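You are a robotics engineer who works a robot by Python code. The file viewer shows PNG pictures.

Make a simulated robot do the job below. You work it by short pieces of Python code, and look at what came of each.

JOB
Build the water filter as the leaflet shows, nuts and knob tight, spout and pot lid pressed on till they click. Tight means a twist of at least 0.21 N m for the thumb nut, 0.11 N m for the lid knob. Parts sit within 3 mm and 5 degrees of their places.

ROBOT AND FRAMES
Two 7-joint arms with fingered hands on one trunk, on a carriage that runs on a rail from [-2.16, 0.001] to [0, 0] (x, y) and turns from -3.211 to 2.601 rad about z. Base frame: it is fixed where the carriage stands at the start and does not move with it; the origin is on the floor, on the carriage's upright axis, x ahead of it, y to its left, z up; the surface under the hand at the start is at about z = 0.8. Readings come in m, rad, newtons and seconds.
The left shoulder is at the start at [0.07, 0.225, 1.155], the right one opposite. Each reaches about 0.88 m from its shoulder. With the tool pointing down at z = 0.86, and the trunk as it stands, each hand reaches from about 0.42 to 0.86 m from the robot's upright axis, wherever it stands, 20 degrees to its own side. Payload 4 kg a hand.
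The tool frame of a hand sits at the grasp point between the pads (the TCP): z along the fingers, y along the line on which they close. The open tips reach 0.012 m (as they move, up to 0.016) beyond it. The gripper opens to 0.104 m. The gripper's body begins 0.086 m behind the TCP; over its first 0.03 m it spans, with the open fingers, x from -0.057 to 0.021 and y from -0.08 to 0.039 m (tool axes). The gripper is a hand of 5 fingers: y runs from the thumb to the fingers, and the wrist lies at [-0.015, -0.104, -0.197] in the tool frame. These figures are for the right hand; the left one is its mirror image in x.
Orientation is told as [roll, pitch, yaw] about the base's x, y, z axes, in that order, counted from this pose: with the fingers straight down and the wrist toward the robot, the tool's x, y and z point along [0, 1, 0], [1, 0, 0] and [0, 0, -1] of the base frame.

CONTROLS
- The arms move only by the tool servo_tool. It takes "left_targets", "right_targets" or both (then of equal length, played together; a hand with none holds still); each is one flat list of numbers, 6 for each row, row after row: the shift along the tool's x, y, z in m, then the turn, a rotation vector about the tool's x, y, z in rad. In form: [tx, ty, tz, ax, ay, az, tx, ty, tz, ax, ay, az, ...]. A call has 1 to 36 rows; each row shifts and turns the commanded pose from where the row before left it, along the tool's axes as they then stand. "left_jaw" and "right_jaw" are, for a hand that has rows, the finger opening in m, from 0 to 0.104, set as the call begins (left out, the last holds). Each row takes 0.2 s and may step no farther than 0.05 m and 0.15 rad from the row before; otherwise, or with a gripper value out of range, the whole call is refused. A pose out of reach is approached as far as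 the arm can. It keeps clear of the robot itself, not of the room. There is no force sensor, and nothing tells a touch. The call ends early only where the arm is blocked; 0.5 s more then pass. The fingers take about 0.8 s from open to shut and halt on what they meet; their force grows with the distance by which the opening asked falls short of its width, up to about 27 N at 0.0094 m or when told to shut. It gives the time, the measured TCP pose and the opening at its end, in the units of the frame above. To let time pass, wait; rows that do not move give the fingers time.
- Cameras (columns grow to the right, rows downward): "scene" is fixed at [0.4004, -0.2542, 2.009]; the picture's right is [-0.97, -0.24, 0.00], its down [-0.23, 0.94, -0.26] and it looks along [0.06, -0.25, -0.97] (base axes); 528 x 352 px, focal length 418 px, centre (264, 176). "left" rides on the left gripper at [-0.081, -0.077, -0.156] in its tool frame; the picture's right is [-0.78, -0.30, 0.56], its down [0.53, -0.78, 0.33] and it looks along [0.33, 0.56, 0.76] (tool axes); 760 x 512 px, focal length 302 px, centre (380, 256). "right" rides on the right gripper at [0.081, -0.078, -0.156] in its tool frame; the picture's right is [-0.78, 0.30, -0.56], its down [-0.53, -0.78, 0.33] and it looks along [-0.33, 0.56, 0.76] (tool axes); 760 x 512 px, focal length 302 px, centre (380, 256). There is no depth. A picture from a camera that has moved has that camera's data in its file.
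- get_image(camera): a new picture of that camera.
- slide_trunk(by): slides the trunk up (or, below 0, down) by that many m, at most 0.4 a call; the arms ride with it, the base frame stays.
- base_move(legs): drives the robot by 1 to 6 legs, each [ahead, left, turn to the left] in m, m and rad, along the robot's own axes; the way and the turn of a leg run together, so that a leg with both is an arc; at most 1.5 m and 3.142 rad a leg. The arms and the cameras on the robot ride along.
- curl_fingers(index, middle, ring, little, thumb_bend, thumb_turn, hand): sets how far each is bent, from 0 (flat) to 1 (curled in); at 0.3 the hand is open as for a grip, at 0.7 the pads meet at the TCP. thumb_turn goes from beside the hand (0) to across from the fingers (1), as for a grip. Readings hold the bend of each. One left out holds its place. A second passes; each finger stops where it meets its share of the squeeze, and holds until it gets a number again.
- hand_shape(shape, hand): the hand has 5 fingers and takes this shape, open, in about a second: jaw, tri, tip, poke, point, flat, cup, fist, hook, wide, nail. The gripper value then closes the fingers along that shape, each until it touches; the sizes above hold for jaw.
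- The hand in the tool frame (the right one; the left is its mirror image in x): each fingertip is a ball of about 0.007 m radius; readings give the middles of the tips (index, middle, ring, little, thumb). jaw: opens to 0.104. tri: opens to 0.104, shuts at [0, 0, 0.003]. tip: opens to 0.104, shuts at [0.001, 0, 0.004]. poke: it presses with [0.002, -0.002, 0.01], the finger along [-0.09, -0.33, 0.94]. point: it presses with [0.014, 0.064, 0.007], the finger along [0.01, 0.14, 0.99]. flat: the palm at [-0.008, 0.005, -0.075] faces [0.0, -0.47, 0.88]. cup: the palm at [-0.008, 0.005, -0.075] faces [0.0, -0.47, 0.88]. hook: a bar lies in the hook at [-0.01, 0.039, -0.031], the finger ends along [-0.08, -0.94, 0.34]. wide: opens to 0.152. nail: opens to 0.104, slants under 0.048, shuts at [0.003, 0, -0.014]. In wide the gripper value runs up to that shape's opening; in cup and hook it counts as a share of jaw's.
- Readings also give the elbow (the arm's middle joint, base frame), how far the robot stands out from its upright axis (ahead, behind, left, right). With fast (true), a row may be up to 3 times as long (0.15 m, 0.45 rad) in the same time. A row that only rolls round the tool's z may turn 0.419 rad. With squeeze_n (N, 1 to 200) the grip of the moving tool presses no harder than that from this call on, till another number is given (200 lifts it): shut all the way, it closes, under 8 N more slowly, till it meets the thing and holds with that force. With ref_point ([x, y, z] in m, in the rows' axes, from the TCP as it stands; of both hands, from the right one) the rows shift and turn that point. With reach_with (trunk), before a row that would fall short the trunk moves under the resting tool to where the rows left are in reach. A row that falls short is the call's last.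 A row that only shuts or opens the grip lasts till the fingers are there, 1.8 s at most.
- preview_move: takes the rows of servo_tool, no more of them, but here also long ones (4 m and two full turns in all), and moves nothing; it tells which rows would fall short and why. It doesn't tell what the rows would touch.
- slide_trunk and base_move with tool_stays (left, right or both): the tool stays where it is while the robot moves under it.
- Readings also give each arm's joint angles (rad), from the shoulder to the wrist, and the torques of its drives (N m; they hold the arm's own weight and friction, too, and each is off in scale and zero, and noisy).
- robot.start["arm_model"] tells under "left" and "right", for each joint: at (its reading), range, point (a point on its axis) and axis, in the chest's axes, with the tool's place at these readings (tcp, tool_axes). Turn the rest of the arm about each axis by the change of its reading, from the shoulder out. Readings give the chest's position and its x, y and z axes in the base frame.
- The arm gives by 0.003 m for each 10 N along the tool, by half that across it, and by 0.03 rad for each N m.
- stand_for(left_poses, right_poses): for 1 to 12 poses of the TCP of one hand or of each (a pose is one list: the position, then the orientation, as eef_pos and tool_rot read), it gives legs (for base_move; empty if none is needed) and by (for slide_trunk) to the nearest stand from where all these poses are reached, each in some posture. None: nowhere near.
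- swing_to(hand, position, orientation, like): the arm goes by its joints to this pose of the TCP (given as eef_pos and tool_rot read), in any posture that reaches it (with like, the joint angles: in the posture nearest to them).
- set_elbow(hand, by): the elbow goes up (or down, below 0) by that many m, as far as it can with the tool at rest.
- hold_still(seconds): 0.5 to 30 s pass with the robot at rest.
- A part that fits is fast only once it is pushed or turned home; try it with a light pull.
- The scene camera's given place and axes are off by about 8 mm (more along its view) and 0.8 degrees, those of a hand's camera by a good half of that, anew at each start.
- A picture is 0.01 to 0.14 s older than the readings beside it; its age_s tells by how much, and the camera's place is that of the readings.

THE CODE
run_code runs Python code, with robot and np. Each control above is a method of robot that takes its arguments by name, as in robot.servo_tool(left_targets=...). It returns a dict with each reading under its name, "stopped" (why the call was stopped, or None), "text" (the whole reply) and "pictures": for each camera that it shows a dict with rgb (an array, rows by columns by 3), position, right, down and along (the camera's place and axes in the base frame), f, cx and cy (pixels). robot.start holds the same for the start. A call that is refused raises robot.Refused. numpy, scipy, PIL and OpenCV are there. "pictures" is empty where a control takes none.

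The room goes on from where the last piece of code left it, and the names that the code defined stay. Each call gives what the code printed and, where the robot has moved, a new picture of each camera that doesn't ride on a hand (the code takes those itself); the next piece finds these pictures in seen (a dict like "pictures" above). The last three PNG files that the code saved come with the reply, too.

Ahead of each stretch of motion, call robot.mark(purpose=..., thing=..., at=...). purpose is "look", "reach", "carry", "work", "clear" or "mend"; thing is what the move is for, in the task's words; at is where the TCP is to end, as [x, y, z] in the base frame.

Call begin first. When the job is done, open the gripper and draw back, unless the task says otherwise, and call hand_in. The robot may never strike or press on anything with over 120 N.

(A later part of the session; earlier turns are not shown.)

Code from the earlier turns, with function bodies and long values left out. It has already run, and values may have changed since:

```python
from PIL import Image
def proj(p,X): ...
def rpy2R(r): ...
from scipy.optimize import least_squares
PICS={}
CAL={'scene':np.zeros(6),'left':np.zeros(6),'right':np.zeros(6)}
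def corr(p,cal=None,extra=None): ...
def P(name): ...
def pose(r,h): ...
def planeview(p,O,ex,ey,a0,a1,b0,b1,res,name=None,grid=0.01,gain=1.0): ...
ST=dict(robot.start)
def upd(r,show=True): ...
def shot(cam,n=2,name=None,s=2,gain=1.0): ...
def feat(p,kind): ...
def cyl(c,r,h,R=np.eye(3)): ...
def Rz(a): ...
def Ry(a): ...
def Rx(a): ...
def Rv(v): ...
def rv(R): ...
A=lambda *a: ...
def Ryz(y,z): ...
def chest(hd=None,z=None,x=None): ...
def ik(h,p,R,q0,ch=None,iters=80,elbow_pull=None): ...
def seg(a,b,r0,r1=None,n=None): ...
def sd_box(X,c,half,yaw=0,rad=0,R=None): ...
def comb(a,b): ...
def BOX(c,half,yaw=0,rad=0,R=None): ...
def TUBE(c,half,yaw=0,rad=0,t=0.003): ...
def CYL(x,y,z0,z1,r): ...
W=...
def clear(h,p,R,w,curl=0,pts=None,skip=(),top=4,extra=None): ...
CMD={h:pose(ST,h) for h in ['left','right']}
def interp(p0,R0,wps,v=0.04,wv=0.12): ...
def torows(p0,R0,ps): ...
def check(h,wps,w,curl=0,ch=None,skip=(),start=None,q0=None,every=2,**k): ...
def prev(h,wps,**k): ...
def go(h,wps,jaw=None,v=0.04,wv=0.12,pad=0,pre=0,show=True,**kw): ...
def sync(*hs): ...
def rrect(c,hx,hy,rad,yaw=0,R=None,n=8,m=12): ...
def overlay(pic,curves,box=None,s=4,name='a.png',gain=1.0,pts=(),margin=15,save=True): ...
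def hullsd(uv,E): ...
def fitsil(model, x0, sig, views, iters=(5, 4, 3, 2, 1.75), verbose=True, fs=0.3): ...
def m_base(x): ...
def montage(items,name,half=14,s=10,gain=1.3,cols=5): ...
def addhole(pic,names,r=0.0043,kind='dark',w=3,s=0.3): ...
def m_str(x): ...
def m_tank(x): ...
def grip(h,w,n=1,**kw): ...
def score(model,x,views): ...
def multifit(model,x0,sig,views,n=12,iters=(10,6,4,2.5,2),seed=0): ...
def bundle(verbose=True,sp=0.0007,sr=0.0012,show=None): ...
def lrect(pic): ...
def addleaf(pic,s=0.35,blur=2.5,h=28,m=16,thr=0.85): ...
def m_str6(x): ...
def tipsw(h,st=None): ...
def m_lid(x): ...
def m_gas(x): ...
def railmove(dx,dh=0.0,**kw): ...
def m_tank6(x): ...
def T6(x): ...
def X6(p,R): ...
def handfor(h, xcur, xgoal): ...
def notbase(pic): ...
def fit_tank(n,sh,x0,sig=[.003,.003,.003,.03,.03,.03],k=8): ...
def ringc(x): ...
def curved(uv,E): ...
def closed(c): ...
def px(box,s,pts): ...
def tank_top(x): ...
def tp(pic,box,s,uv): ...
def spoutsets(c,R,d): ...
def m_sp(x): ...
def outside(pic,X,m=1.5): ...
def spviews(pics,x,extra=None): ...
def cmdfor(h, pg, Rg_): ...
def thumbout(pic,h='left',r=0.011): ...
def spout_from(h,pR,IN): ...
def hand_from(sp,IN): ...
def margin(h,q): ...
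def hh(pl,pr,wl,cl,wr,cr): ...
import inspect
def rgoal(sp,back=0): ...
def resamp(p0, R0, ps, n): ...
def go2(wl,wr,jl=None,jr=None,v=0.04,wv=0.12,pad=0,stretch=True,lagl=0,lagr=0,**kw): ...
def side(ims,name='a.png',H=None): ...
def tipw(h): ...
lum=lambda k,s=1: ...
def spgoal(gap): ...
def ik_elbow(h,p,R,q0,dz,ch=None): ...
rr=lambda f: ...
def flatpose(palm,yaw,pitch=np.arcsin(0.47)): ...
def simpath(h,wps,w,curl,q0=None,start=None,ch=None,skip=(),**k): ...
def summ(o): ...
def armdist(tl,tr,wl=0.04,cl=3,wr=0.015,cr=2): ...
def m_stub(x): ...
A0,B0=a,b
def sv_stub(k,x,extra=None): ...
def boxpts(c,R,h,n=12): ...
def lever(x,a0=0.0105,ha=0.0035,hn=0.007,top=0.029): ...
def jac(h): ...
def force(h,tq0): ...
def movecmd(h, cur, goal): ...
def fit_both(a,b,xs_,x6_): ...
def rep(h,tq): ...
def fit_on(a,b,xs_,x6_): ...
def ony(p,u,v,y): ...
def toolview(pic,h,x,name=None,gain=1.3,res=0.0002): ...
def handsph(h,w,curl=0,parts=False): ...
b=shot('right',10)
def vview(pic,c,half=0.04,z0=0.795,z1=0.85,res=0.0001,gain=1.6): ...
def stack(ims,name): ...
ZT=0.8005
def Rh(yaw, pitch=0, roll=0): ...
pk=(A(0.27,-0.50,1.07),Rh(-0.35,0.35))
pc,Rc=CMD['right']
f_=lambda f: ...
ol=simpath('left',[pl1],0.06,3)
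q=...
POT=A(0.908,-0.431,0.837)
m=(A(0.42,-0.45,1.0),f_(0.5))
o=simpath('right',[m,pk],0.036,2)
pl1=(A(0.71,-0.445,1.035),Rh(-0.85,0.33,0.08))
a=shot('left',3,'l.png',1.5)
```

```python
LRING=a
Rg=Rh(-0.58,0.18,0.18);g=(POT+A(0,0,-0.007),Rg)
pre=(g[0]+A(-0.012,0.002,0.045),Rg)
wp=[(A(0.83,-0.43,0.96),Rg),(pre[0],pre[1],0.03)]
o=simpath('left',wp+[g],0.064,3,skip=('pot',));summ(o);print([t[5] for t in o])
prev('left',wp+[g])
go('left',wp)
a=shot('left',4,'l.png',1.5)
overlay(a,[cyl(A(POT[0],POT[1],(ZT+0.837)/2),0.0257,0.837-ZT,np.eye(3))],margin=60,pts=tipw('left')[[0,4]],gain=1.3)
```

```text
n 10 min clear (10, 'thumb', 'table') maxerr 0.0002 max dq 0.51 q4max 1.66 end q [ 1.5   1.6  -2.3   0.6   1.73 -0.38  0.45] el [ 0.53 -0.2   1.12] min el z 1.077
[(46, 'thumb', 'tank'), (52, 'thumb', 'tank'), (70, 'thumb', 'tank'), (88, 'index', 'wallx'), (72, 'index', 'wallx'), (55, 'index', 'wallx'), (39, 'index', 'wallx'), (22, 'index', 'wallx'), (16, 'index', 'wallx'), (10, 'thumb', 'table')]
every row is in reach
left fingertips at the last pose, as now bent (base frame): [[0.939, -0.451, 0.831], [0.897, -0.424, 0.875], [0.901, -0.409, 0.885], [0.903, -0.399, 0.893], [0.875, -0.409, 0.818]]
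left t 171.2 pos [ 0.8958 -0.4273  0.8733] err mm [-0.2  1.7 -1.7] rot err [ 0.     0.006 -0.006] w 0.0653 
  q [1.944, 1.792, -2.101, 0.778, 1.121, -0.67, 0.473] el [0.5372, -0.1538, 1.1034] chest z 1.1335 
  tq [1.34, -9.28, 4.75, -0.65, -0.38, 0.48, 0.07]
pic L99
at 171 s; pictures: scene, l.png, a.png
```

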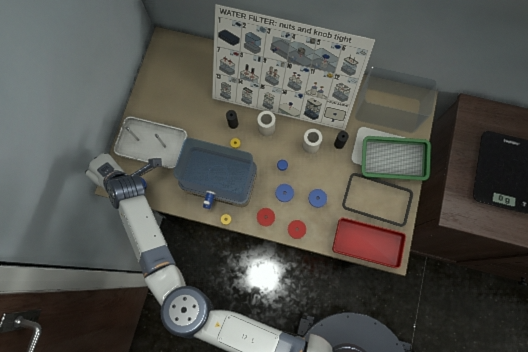

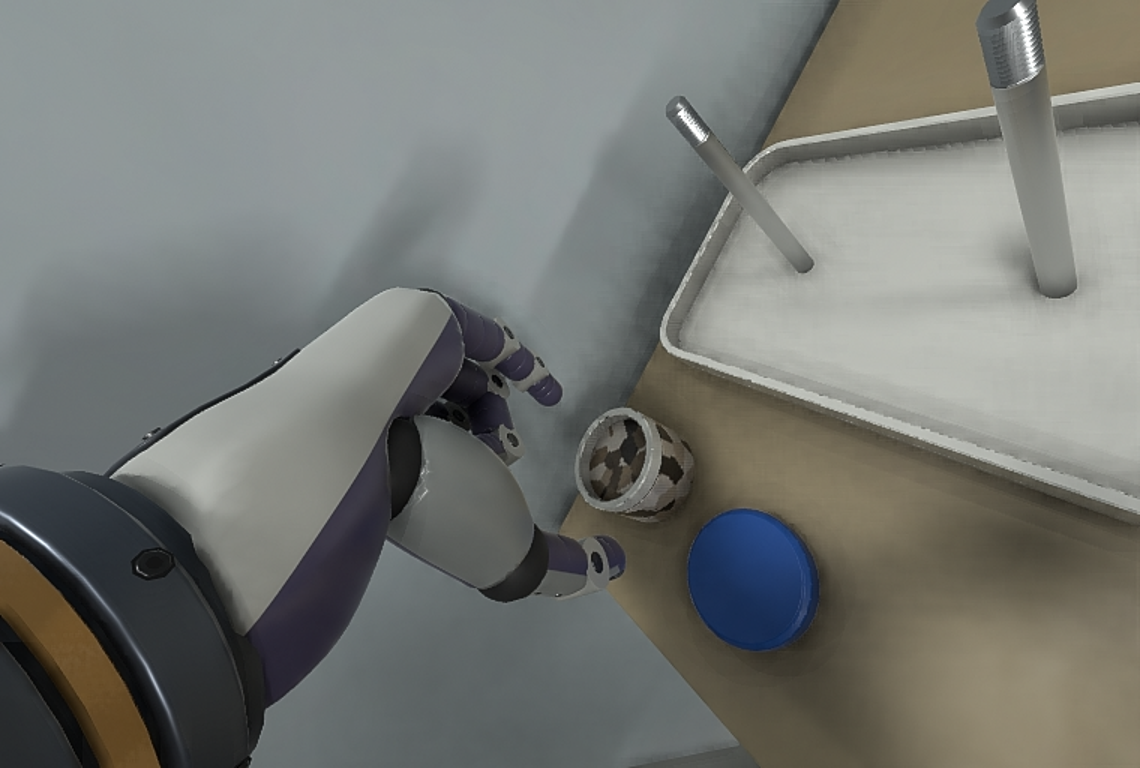

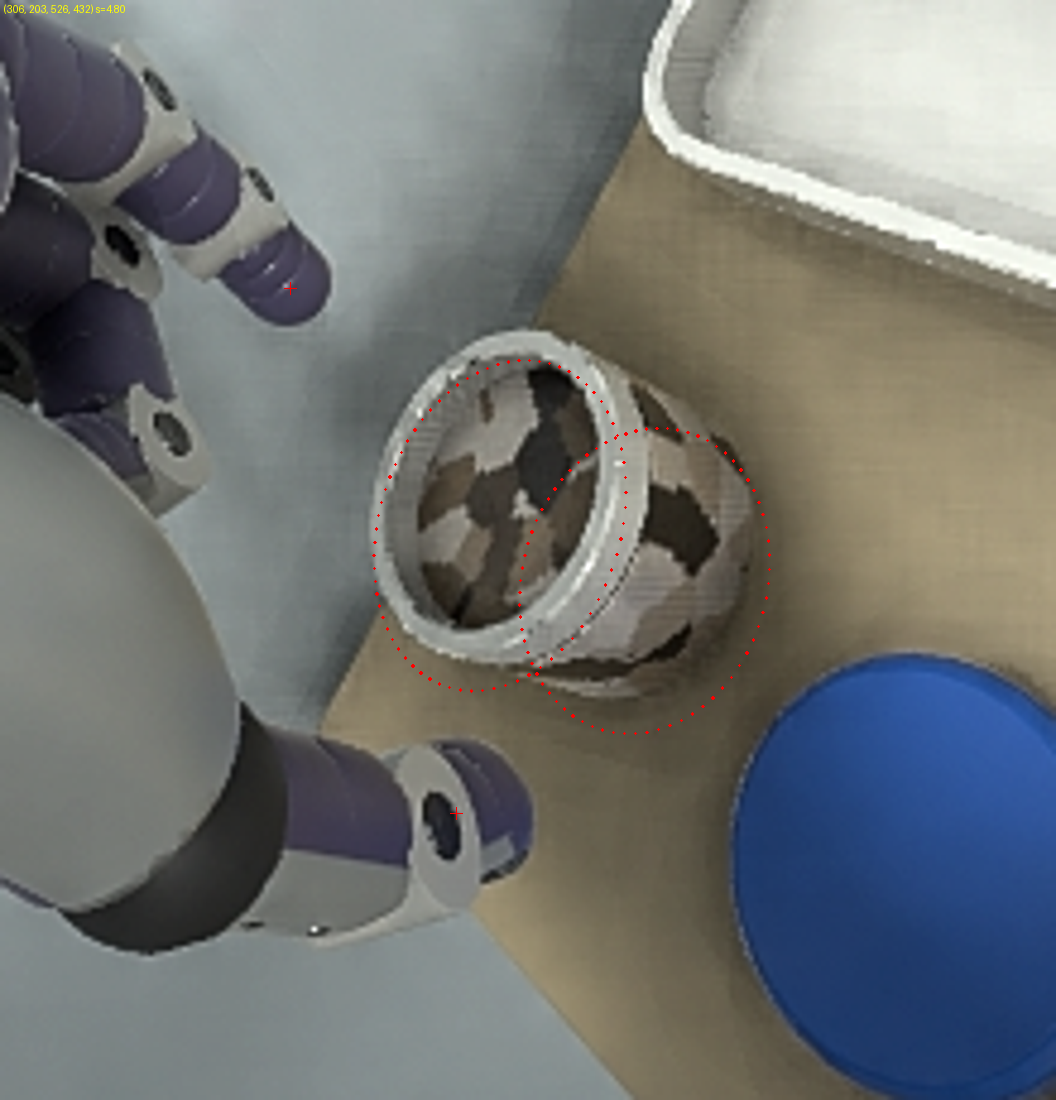

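```python
LPOT=a
def topview(pic,c,z,half=0.04,res=0.00012,gain=1.3,hy=None):
    hy=hy or half
    return planeview(P(pic),A(0,0,z),A(1,0,0),A(0,-1,0),c[0]-half,c[0]+half,-c[1]-hy,-c[1]+hy,res,gain=gain)
side([topview(a,(0.91,-0.433),0.837),topview(a,(0.835,-0.422),0.8152),topview(a,(0.93,-0.40),ZT,half=0.06,res=0.00018)],'a.png')
side([topview('L76',(0.91,-0.433),0.837),topview('L76',(0.835,-0.422),0.8152),topview('L76',(0.93,-0.40),ZT,half=0.06,res=0.00018)],'b.png')
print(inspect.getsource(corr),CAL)
```

```text
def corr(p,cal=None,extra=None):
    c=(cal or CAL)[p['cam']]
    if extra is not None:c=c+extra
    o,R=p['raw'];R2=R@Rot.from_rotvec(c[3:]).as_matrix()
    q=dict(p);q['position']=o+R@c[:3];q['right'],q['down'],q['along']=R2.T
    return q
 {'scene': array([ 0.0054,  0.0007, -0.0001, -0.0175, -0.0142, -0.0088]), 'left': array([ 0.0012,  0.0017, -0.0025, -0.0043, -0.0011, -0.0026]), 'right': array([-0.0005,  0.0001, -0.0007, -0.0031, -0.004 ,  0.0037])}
at 171 s; pictures: a.png, b.png
```

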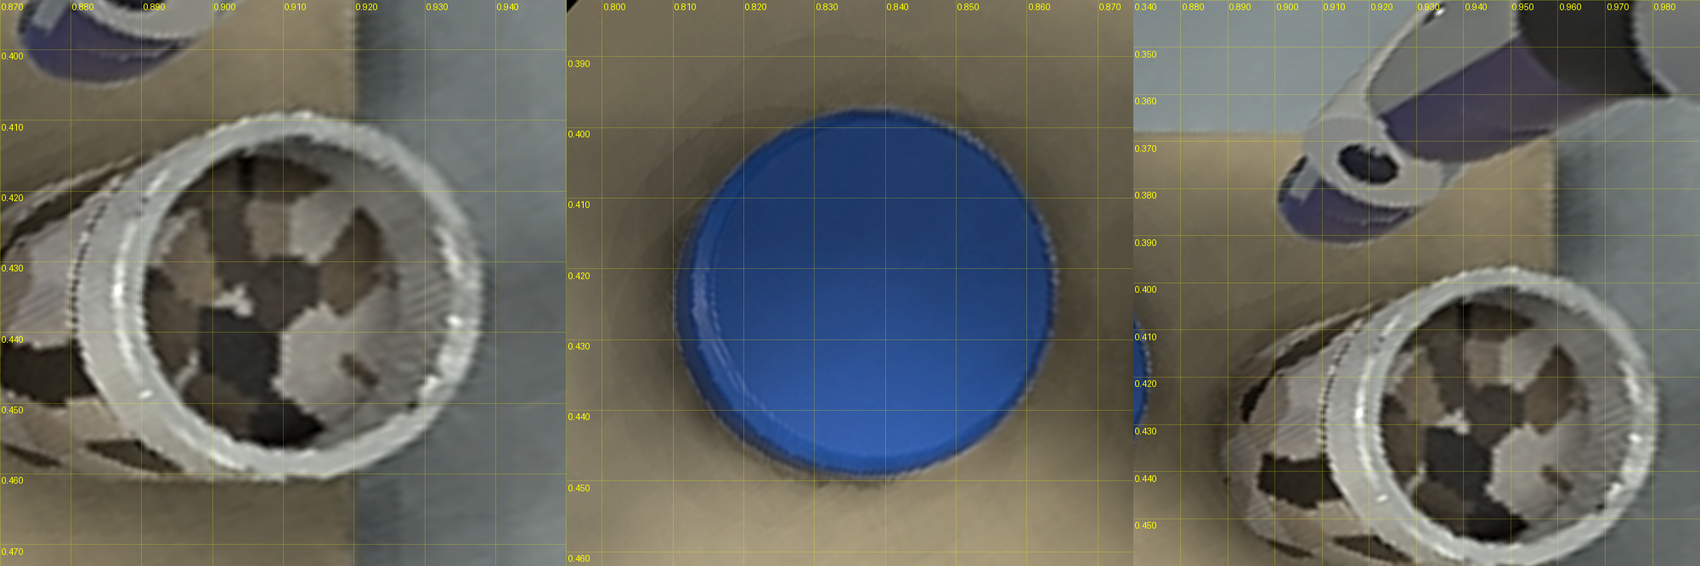

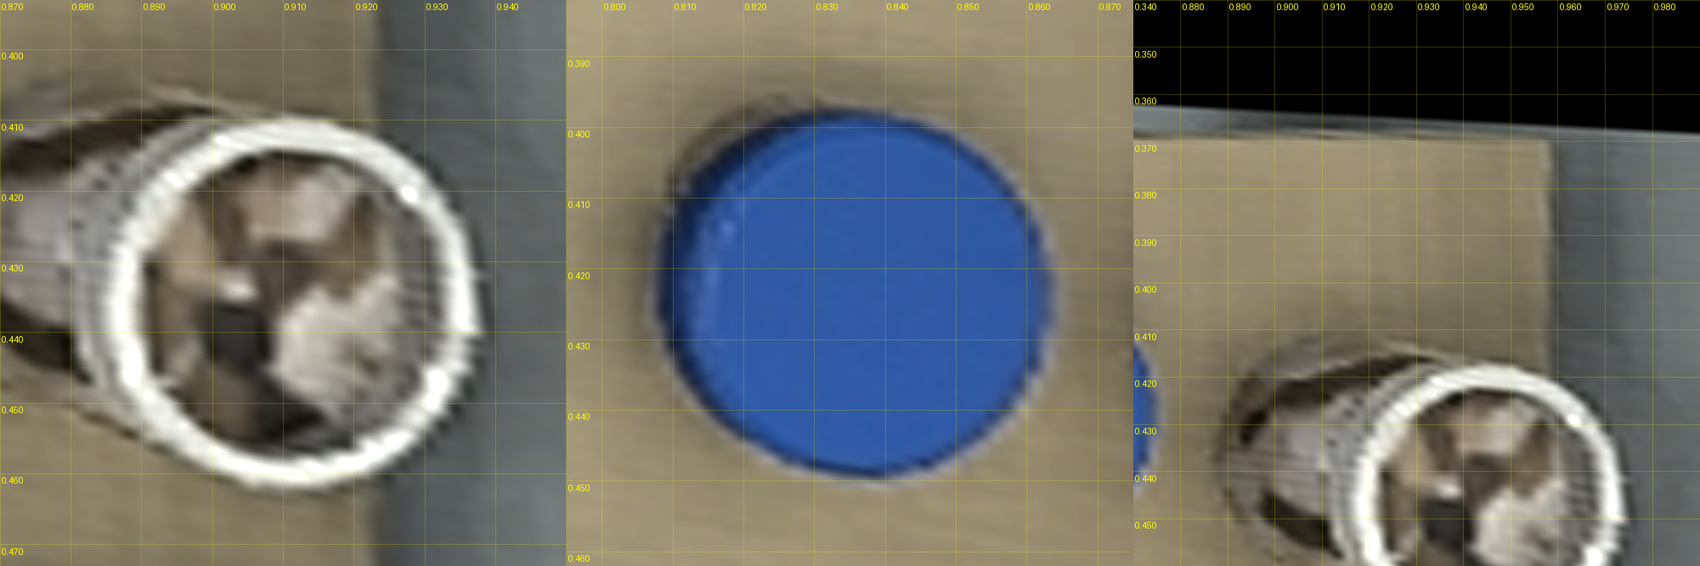

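```python
POT=A(0.912,-0.4349,0.837);PLID=A(0.839,-0.4225,0.8152)
W['pot']=CYL(POT[0],POT[1],ZT,0.837,0.0257);W['plid']=CYL(PLID[0],PLID[1],ZT,0.8152,0.0255)
Rg=Rh(-0.66,0.17,0.18)
tips0=np.array(ST['left_fingertips']);print(tips0)
g=(A(POT[0],POT[1],0.8295)-(Rg@A(0.0,0.0005,0.003))*A(1,1,0),Rg)
print(clear('left',*g,0.060,3,None,(),6))
gc=cmdfor('left',*g)
go('left',[(gc[0]+A(0,0,0.024),gc[1],0.015),(gc[0],gc[1],0.008)],jaw=0.060)
a=shot('left',3)
def m_pot(x):
    c,R=T6(np.r_[x[:3],0,x[3],x[4]]);return cyl(c-R[:,2]*0.01825,0.0257,0.0365,R)
overlay(a,[m_pot(np.r_[POT,0,0])],margin=60,pts=tipw('left')[[0,4]],gain=1.3);print(tipw('left')[[0,4]]-POT,ST['left_fingertips'])
```

```text
[[-0.0006  0.0385  0.0038]
 [ 0.0098 -0.0032 -0.0467]
 [ 0.0247 -0.0076 -0.0556]
 [ 0.0356 -0.0091 -0.0622]
 [ 0.0003 -0.0398  0.003 ]]
[(4, 'index', 'pot'), (4, 'thumb', 'pot'), (10, 'index', 'wallx'), (10, 'thumb', 'table'), (13, 'thumb', 'plid'), (13, 'ring', 'wallx')]
left t 172.6 pos [ 0.9096 -0.4362  0.8297] err mm [-1.5  0.2 -1.5] rot err [ 0.001  0.006 -0.003] w 0.0608 
  q [1.546, 1.534, -2.58, 0.476, 2.375, -0.337, -0.026] el [0.5256, -0.2234, 1.1145] chest z 1.1342 
  tq [3.33, 0.35, 1.59, -5.97, 0.0, 0.73, 0.01]
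pic L100
[[ 0.0277 -0.0237 -0.0047]
 [-0.031   0.0215 -0.0163]] [[0.0, 0.0374, 0.0038], [0.0098, -0.0032, -0.0467], [0.0247, -0.0076, -0.0556], [0.0374, -0.0077, -0.0632], [0.0001, -0.0376, 0.0027]]
at 173 s; pictures: scene, a.png
```

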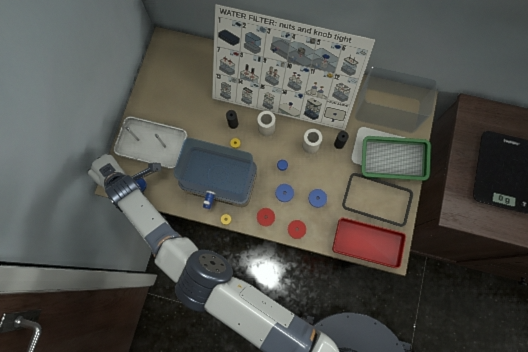

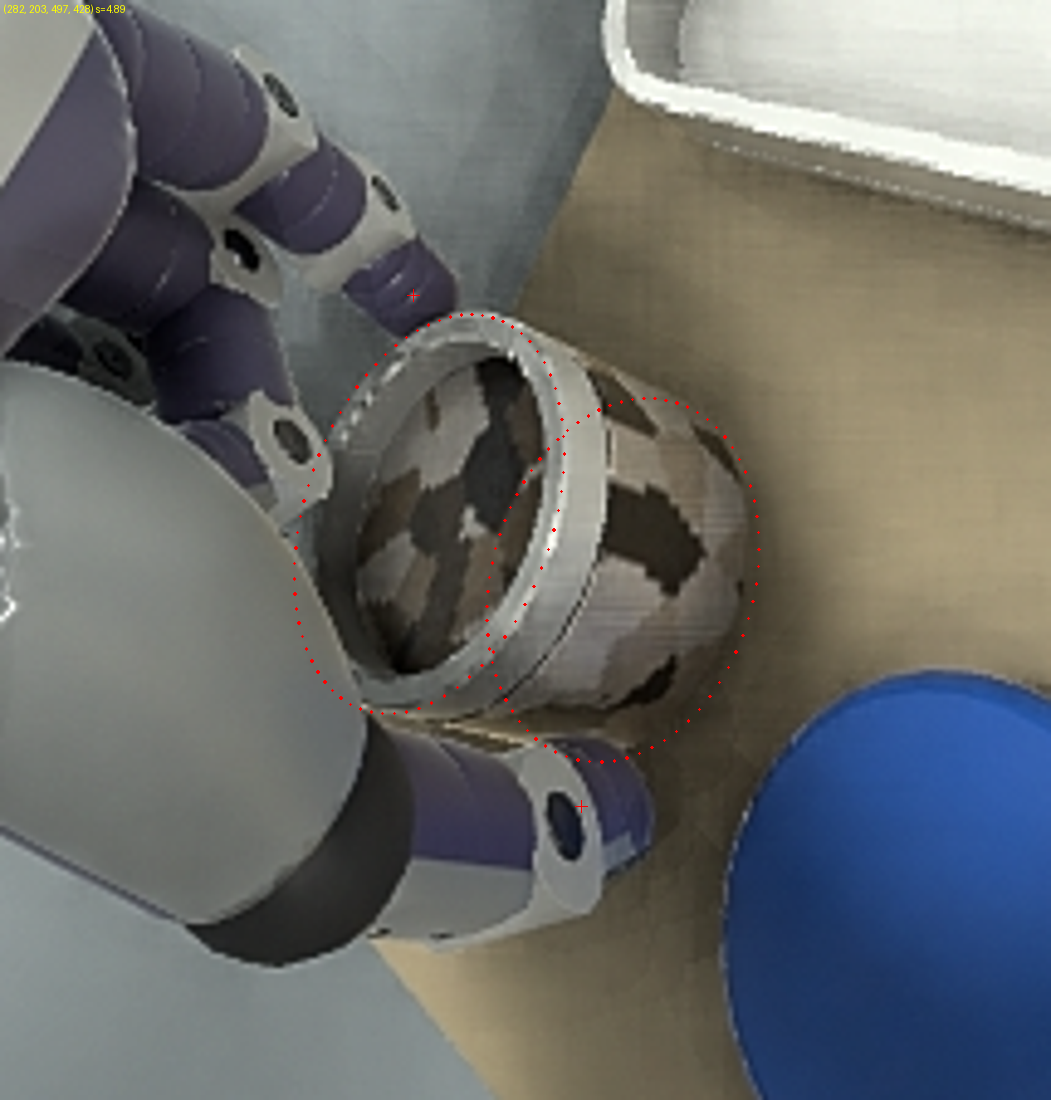

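```python
grip('left',0.0,squeeze_n=9)
pc,Rc=CMD['left']
robot.mark(purpose='carry',thing='mineral pot',at=[0.608,-0.5025,0.884])
go('left',[(pc+A(-0.002,0,0.016),Rc,0.008),(pc+A(-0.015,0,0.05),Rc,0.02)])
a=shot('left',3)
pL,RL=pose(ST,'left');p0,R0=pose(PICS['L100']['st'],'left')
xp=np.r_[pL+RL@R0.T@(POT-p0),0,0]
overlay(a,[m_pot(xp)],margin=60,pts=tipw('left')[[0,4]],gain=1.3);print(ST['left_fingertips'])
```

```text
left t 174.1 pos [ 0.9095 -0.4358  0.8294] err mm [-1.6  0.6 -1.8] rot err [0.003 0.004 0.001] w 0.0458 
  q [1.541, 1.534, -2.58, 0.476, 2.382, -0.339, -0.03] el [0.5271, -0.2266, 1.118] chest z 1.1342 
  tq [3.13, -0.37, 1.0, -5.75, 0.0, 0.73, 0.02]
  tips [[0.0002, 0.0294, 0.0044], [0.0089, -0.0041, -0.0532], [0.0252, -0.0077, -0.0614], [0.0356, -0.0071, -0.0655], [0.0, -0.0318, 0.0034]] [0.52, 0.97, 0.99, 0.99, 0.52, 1.0]
left t 175.6 pos [ 0.8965 -0.436   0.8785] err mm [ 0.4  0.4 -2.7] rot err [ 0.003  0.005 -0.   ] w 0.0453 
  q [1.676, 1.749, -2.005, 0.74, 1.363, -0.574, 0.358] el [0.5373, -0.1637, 1.1246] chest z 1.1367 
  tq [2.08, -3.86, 4.35, -2.23, -0.23, 0.77, -0.02]
pic L101
[[0.0002, 0.0294, 0.0044], [0.0094, -0.003, -0.0584], [0.0244, -0.0044, -0.0661], [0.0372, -0.0051, -0.0707], [0.0, -0.0318, 0.0034]]
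at 176 s; pictures: scene, a.png
```

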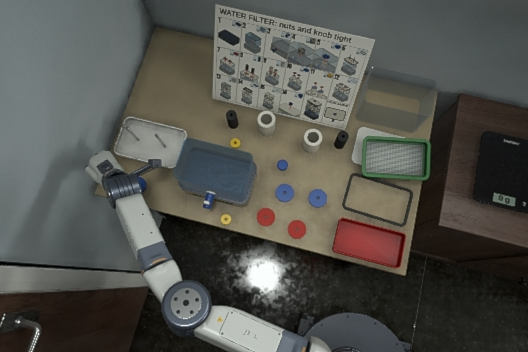

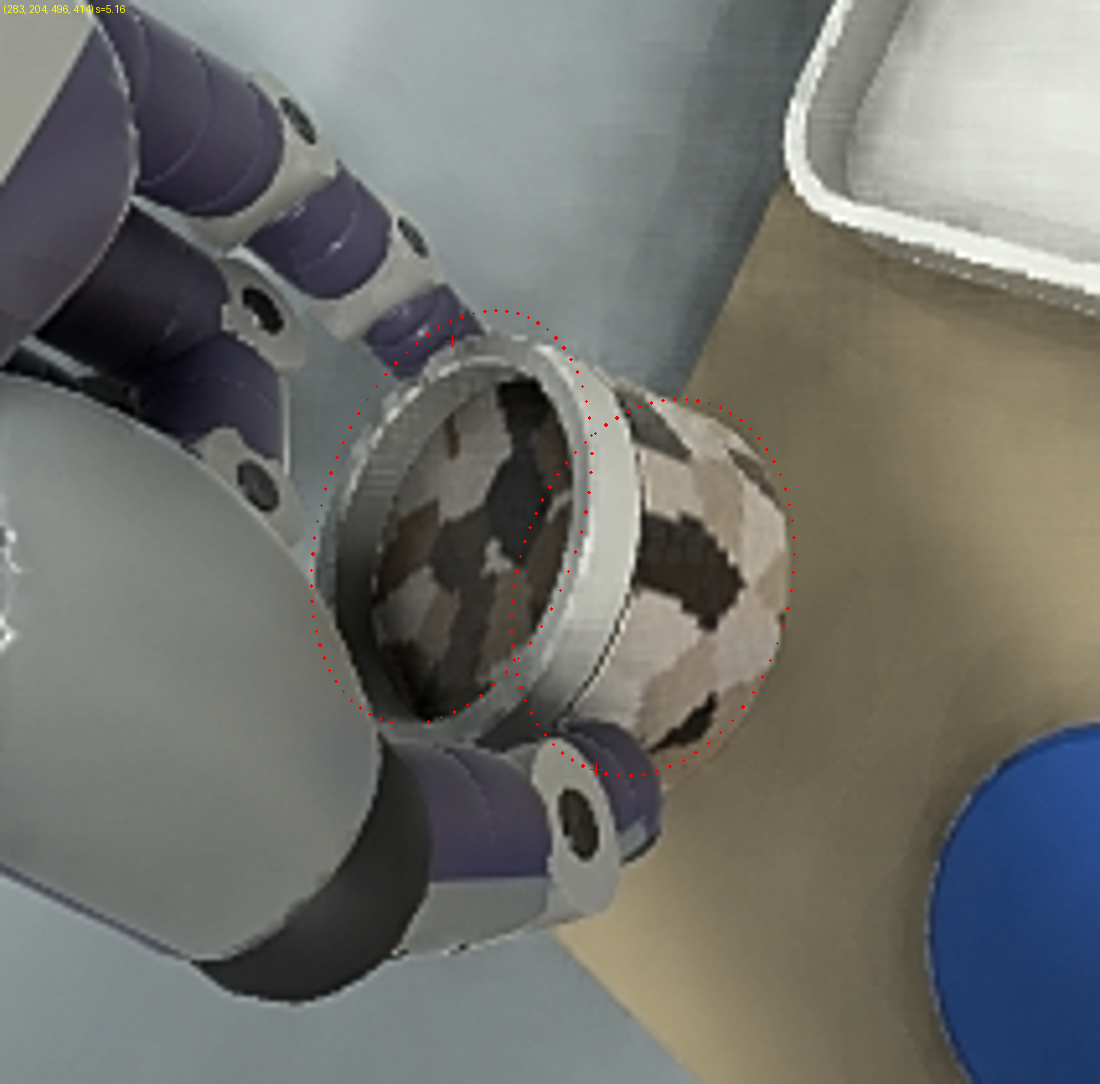

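```python
from scipy.spatial import cKDTree
def ring3(c,R,r,z=0,n=240):
    t=np.linspace(0,2*np.pi,n);return c+np.c_[r*np.cos(t),r*np.sin(t),np.full(n,z)]@R.T
def polyd(uv,pts):
    a_,b_=uv[:-1],uv[1:];d=b_-a_;t=np.clip((((pts[:,None]-a_)*d).sum(-1))/((d*d).sum(-1)+1e-12),0,1)
    v=pts[:,None]-(a_+t[...,None]*d);n=np.linalg.norm(v,axis=-1);i=n.argmin(1);k=np.arange(len(pts))
    return n[k,i]*np.sign(d[i,0]*v[k,i,1]-d[i,1]*v[k,i,0])
def fitpts(model,x0,sig,items,fs=0.4):
    x0=np.array(x0,float);sig=np.array(sig,float);fr=sig>0;PP={k:P(k) for k,_,_ in items}
    def f(y):
        z=x0.copy();z[fr]+=y*sig[fr];M=model(z)
        return np.concatenate([polyd(proj(PP[k],M[i]),np.array(u,float))/fs for k,i,u in items]+[y])
    s=least_squares(f,np.zeros(fr.sum()),loss='soft_l1');x=x0.copy();x[fr]+=s.x*sig[fr]
    sd=np.zeros(len(x));sd[fr]=np.sqrt(np.diag(np.linalg.pinv(s.jac.T@s.jac)))*sig[fr]
    print('fit',x.round(4),'sd',sd.round(4),'rms',round(float(np.sqrt(np.mean(s.fun[:-fr.sum()]**2))*fs),2));return x
def opx(box,s,pts):return np.array(pts,float)/s+np.array(box[:2])
def tilt(x):return np.array(x[:3],float),Ry(x[3])@Rx(x[4])
def c_pot(x):
    c,R=tilt(x);return [ring3(c,R,0.0257),ring3(c,R,0.0216),ring3(c,R,0.0257,-0.007),ring3(c,R,0.025,-0.0365)]
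o_=lambda pts:opx((283,204),5.16,pts)
xp=fitpts(c_pot,xp,[.003]*3+[.15]*2,[(a,0,o_([(490,335),(440,352),(380,412),(335,490),(315,570),(420,743)])),(a,1,o_([(490,365),(540,385),(568,450),(570,520),(550,600),(505,672),(430,720),(375,700),(337,600),(350,510),(400,420),(450,375)])),(a,2,o_([(615,385),(635,440),(640,510),(630,590),(605,660),(570,712)]))])
overlay(a,c_pot(xp),margin=20,gain=1.3)
cP,RP=tilt(xp);print('axis',RP[:,2],'tips in pot',(tipw('left')[[0,4]]-cP)@RP)
side([topview(LRING,(0.608,-0.5025),0.858,half=0.05,gain=1.6),topview('L95',(0.608,-0.5025),0.858,half=0.05,gain=1.6),topview('L82',(0.608,-0.5025),0.858,half=0.05,gain=1.6)],'b.png')
```

```text
fit [ 0.8958 -0.4324  0.8856  0.0015 -0.0103] sd [0.0009 0.0002 0.0007 0.0091 0.0096] rms 0.64
axis [0.0015 0.0103 0.9999] tips in pot [[ 0.0249 -0.0209 -0.0065]
 [-0.0233  0.0158 -0.0156]]
at 176 s; pictures: a.png, b.png
```

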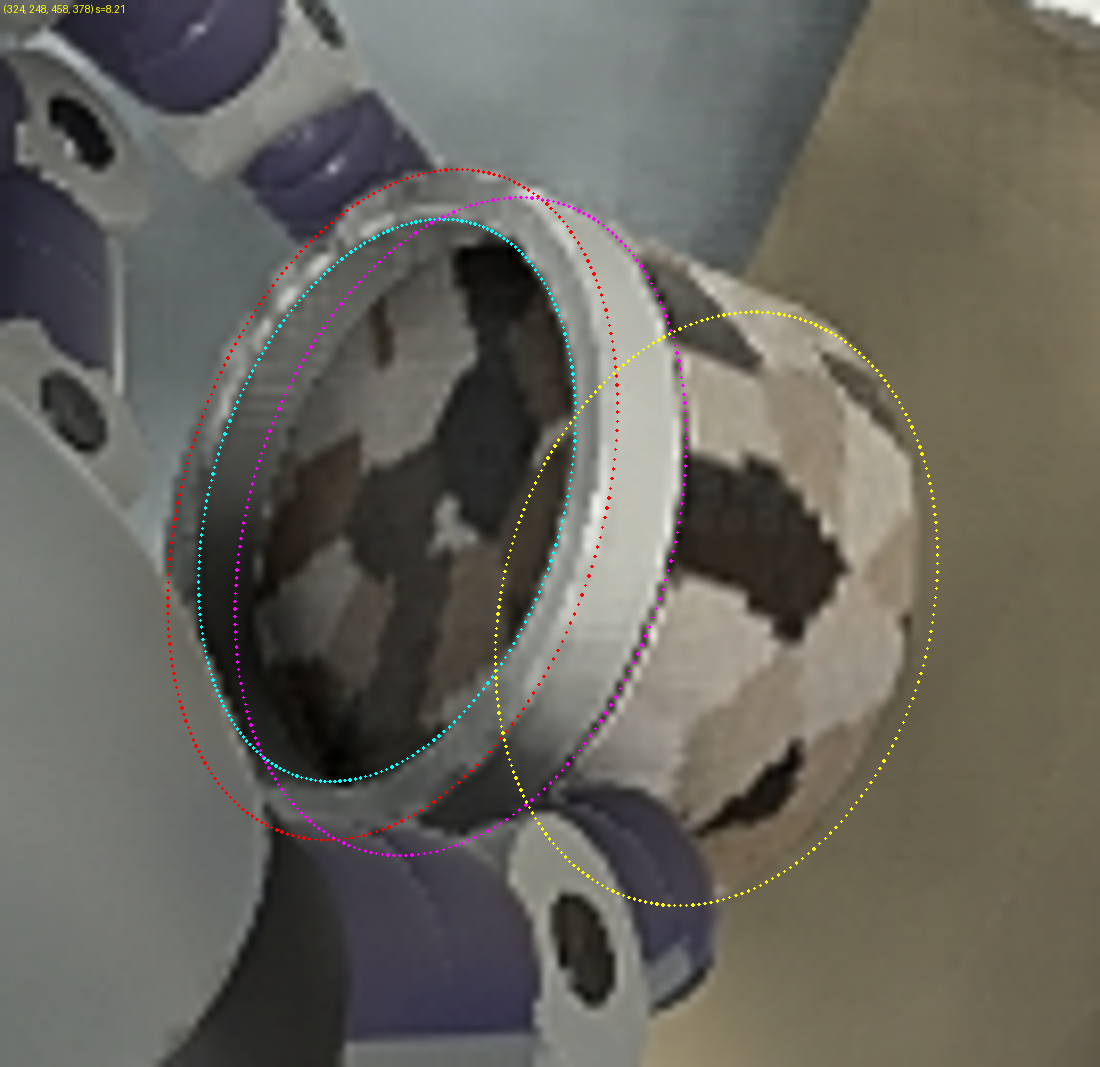

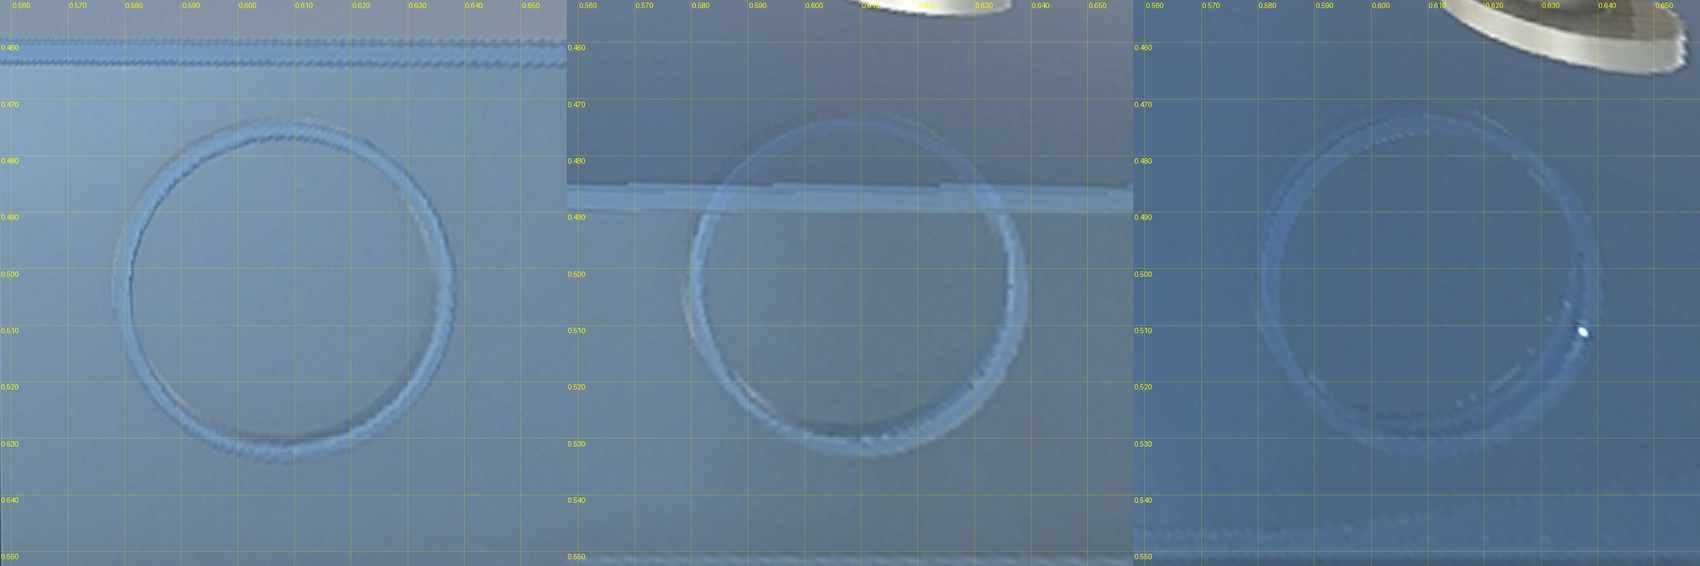

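```python
RING=A(0.6085,-0.5035,0.854)
W.pop('stub');W['spout']=BOX((0.6085,-0.42,0.885),(0.011,0.022,0.028))
pL,RL=pose(ST,'left');INP=(RL.T@(cP-pL),RL.T@RP)
for dy in [0,0.2,0.35,0.5,0.66,0.8]:
    g=hand_from((RING+A(0,0,0.0365),Rz(dy)),INP)
    q2,ep,er,pts=ik('left',*g,ST['left_joint angles']);print(dy,g[0].round(4),q2.round(2),round(ep,4),clear('left',*g,0.058,3,pts,('pot',),3))
```

```text
0 [ 0.6093 -0.507   0.8834] [ 1.58  1.82 -1.81  1.82  0.65 -1.27  1.34] 0.0 [(9, 'thumb', 'base'), (10, 'little', 'tank'), (11, 'index', 'tank')]
0.2 [ 0.6099 -0.5068  0.8834] [ 1.58  1.74 -1.81  1.77  0.68 -1.44  1.49] 0.0 [(9, 'thumb', 'base'), (11, 'little', 'tank'), (13, 'palm', 'tank')]
0.35 [ 0.6104 -0.5066  0.8834] [ 1.59  1.68 -1.81  1.72  0.72 -1.55  1.59] 0.0 [(9, 'thumb', 'base'), (12, 'little', 'tank'), (13, 'palm', 'tank')]
0.5 [ 0.6109 -0.5062  0.8834] [ 1.59  1.63 -1.82  1.65  0.77 -1.64  1.69] 0.0 [(9, 'thumb', 'base'), (13, 'little', 'tank'), (14, 'palm', 'tank')]
0.66 [ 0.6113 -0.5058  0.8834] [ 1.59  1.56 -1.82  1.56  0.83 -1.73  1.79] 0.0 [(9, 'thumb', 'base'), (13, 'little', 'tank'), (15, 'palm', 'tank')]
0.8 [ 0.6116 -0.5054  0.8834] [ 1.59  1.51 -1.82  1.48  0.89 -1.8   1.87] 0.0 [(9, 'thumb', 'base'), (12, 'thumb', 'tank'), (12, 'little', 'tank')]
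at 176 s; pictures: none, as the robot has not moved
```

```python
g=hand_from((RING+A(0,0,0.0365),Rz(0.25)),INP)
wp=[(A(0.80,-0.455,0.995),RL),(A(0.73,-0.48,1.025),g[1]),(g[0]+A(0.015,0,0.14),g[1]),(g[0]+A(0,0,0.115),g[1]),(g[0]+A(0,0,0.02),g[1],0.025)]
o=simpath('left',wp,0.046,3,skip=('pot',));summ(o)
def loadclear(o,IN,pts,skip=()):
    return min((round(1000*float(f((pts@IN[1].T+IN[0])@t[1].T+t[0]).min())),n,i) for i,t in enumerate(o) for n,f in W.items() if n not in skip)
print(loadclear(o,INP,cyl(A(0,0,-0.01825),0.0257,0.0365,np.eye(3)),('pot',)))
go('left',wp)
a=shot('left',4,'l.png',1.5)
cP,RP=spout_from('left',pose(ST,'left'),INP);xp=np.r_[cP,0,0]
overlay(a,c_pot(xp)+[ring3(RING+A(0,0,0.003),np.eye(3),0.027)],margin=20,gain=1.5)
```

```text
n 15 min clear (11, 'little', 'tank') maxerr 0.0 max dq 0.15 q4max 1.78 end q [ 1.43  1.73 -1.62  1.77  0.73 -1.5   1.5 ] el [ 0.54 -0.17  1.14] min el z 1.128
(15, 'base', 14)
left t 179.1 pos [ 0.6091 -0.5068  0.9021] err mm [-1.  -0.1 -1.3] rot err [-0.    -0.002 -0.003] w 0.0454 
  q [1.332, 1.747, -1.534, 1.77, 0.74, -1.482, 1.506] el [0.5404, -0.1639, 1.143] chest z 1.1338 
  tq [5.18, 3.61, 7.36, -0.83, -1.01, -0.09, 0.03]
pic L102
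at 179 s; pictures: scene, l.png, a.png
```

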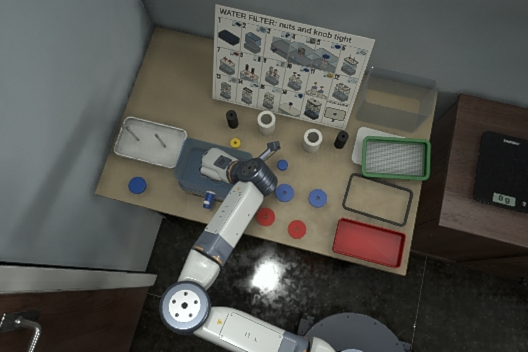

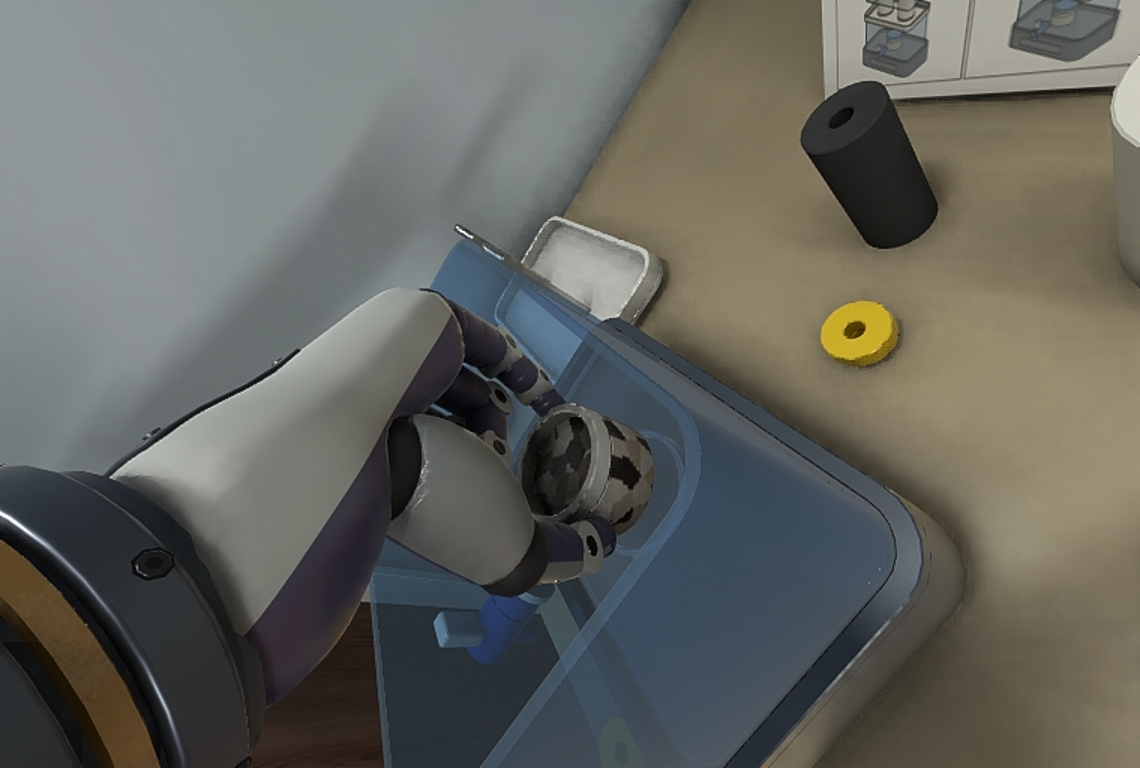

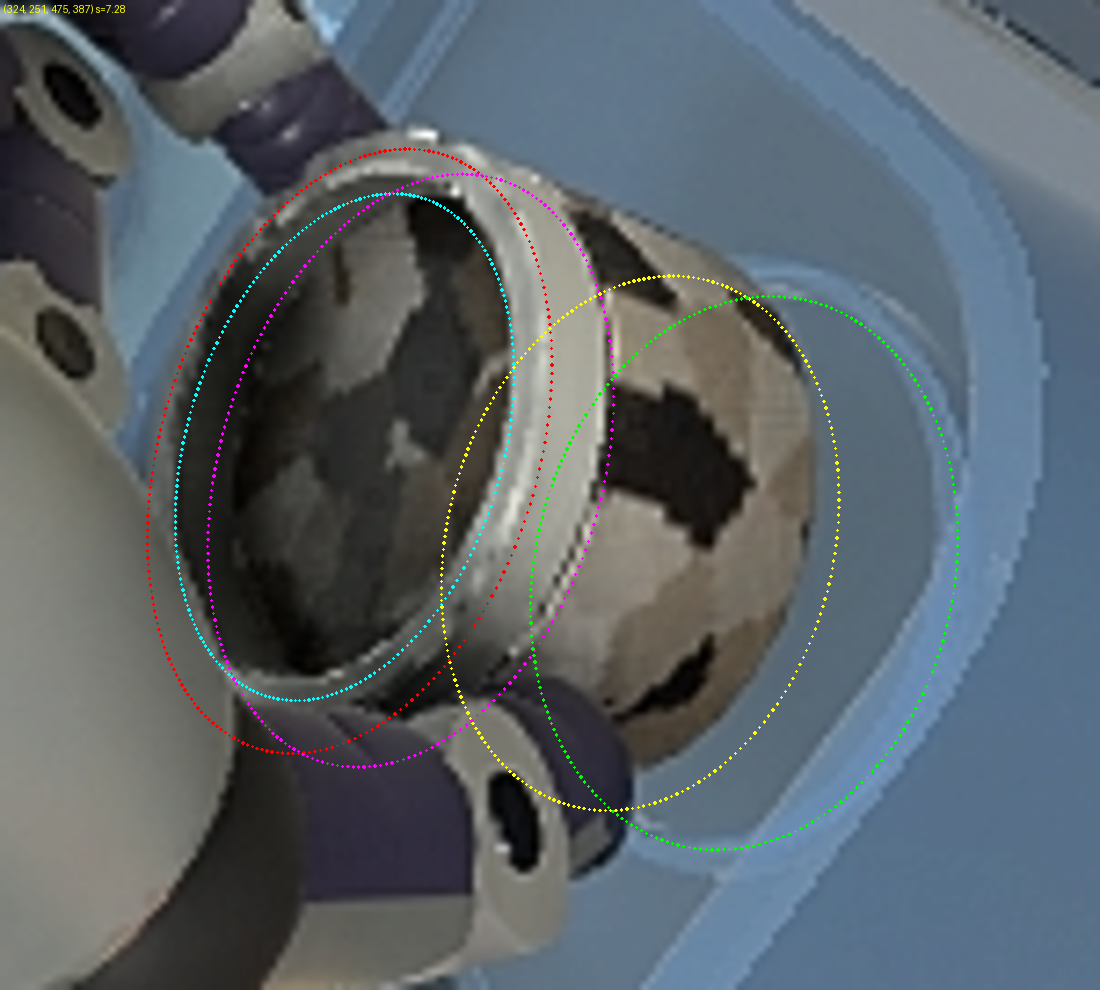

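```python
o_=lambda pts:opx((324,251),7.28,pts)
def c_pot(x):
    c,R=tilt(x);return [ring3(c,R,0.0257),ring3(c,R,0.0216),ring3(c,R,0.0257,-0.007),ring3(c,R,x[5],-0.035)]
xp=fitpts(c_pot,np.r_[cP,0,0,0.024],[.002]*3+[.15]*2+[0.002],[(a,0,o_([(420,130),(330,158),(230,245),(165,385)])),(a,1,o_([(400,175),(460,188),(500,260),(508,380),(480,490),(420,610),(300,680),(240,672),(175,500),(200,360),(290,230)])),(a,2,o_([(570,215),(600,300),(607,400),(595,490),(560,585),(530,635)])),(a,3,o_([(750,285),(805,380),(815,480),(798,590),(742,692),(660,760)]))])
xr=fitpts(lambda x:[ring3(x[:3],np.eye(3),x[3])],np.r_[RING+A(0,0,0.003),0.027],[.003,.003,0,0.001],[(a,0,o_([(770,283),(850,305),(905,360),(935,440),(938,520),(720,840),(650,820)]))])
c_,R_=tilt(xp);print('bottom',c_-R_[:,2]*0.0365,R_[:,2],'ring',xr,ST['left_fingertips'])
overlay(a,c_pot(xp)+[ring3(xr[:3],np.eye(3),xr[3])],margin=10,gain=1.5)
```

```text
fit [ 0.6081 -0.5049  0.9101 -0.001  -0.0133  0.024 ] sd [0.0007 0.0003 0.0006 0.0085 0.0084 0.0004] rms 0.54
fit [ 0.6107 -0.5037  0.857   0.0272] sd [0.0005 0.0003 0.     0.0003] rms 0.64
bottom [ 0.6081 -0.5054  0.8736] [-0.001   0.0133  0.9999] ring [ 0.6107 -0.5037  0.857   0.0272] [[0.0002, 0.0294, 0.0044], [0.0094, -0.003, -0.0584], [0.0244, -0.0044, -0.0661], [0.0372, -0.0051, -0.0707], [0.0, -0.0318, 0.0034]]
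at 179 s; pictures: a.png
```

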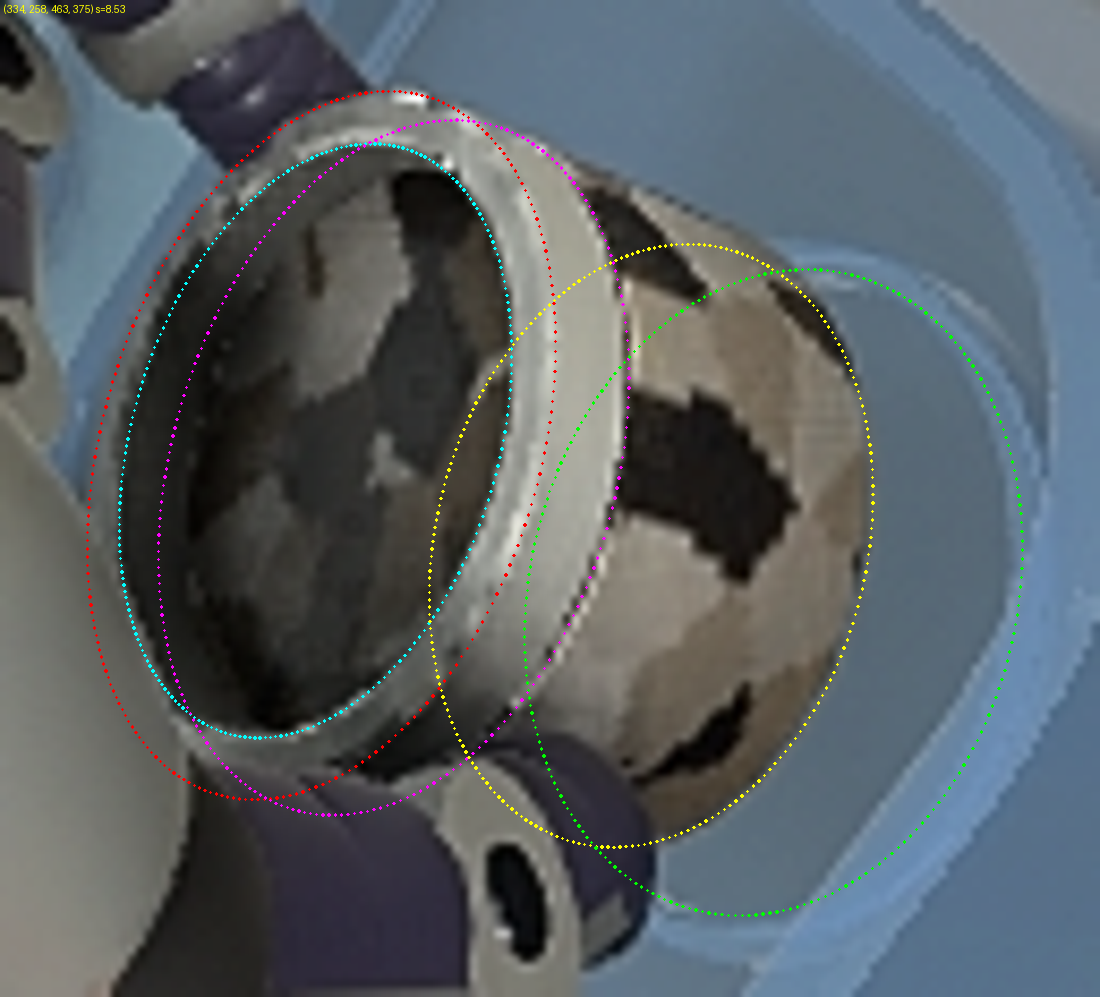

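```python
pc,Rc=CMD['left'];tq0=ST['left_joint torques']
go('left',[(pc+A(0.002,0.0013,-0.010),Rc,0.005),(pc+A(0.002,0.0013,-0.021),Rc,0.004)],show=False);rep('left',tq0)
a=shot('left',4)
xq=np.r_[xp[:3]+A(0.002,0.0013,-0.0196),0,0,0.024]
overlay(a,c_pot(xq)+[ring3(xr[:3],np.eye(3),xr[3])],margin=15,gain=1.6);print(ST['left_fingertips'])
```

```text
pos [ 0.61   -0.5041  0.8837] err [-2.1  1.3  1.3] rot [-0.004 -0.005 -0.005] F [-2.2 -3.1  3.8] w 0.0456
pic L103
[[0.0002, 0.0294, 0.0044], [0.0094, -0.003, -0.0584], [0.0244, -0.0044, -0.0661], [0.0372, -0.0051, -0.0707], [0.0, -0.0318, 0.0034]]
at 181 s; pictures: scene, a.png
```

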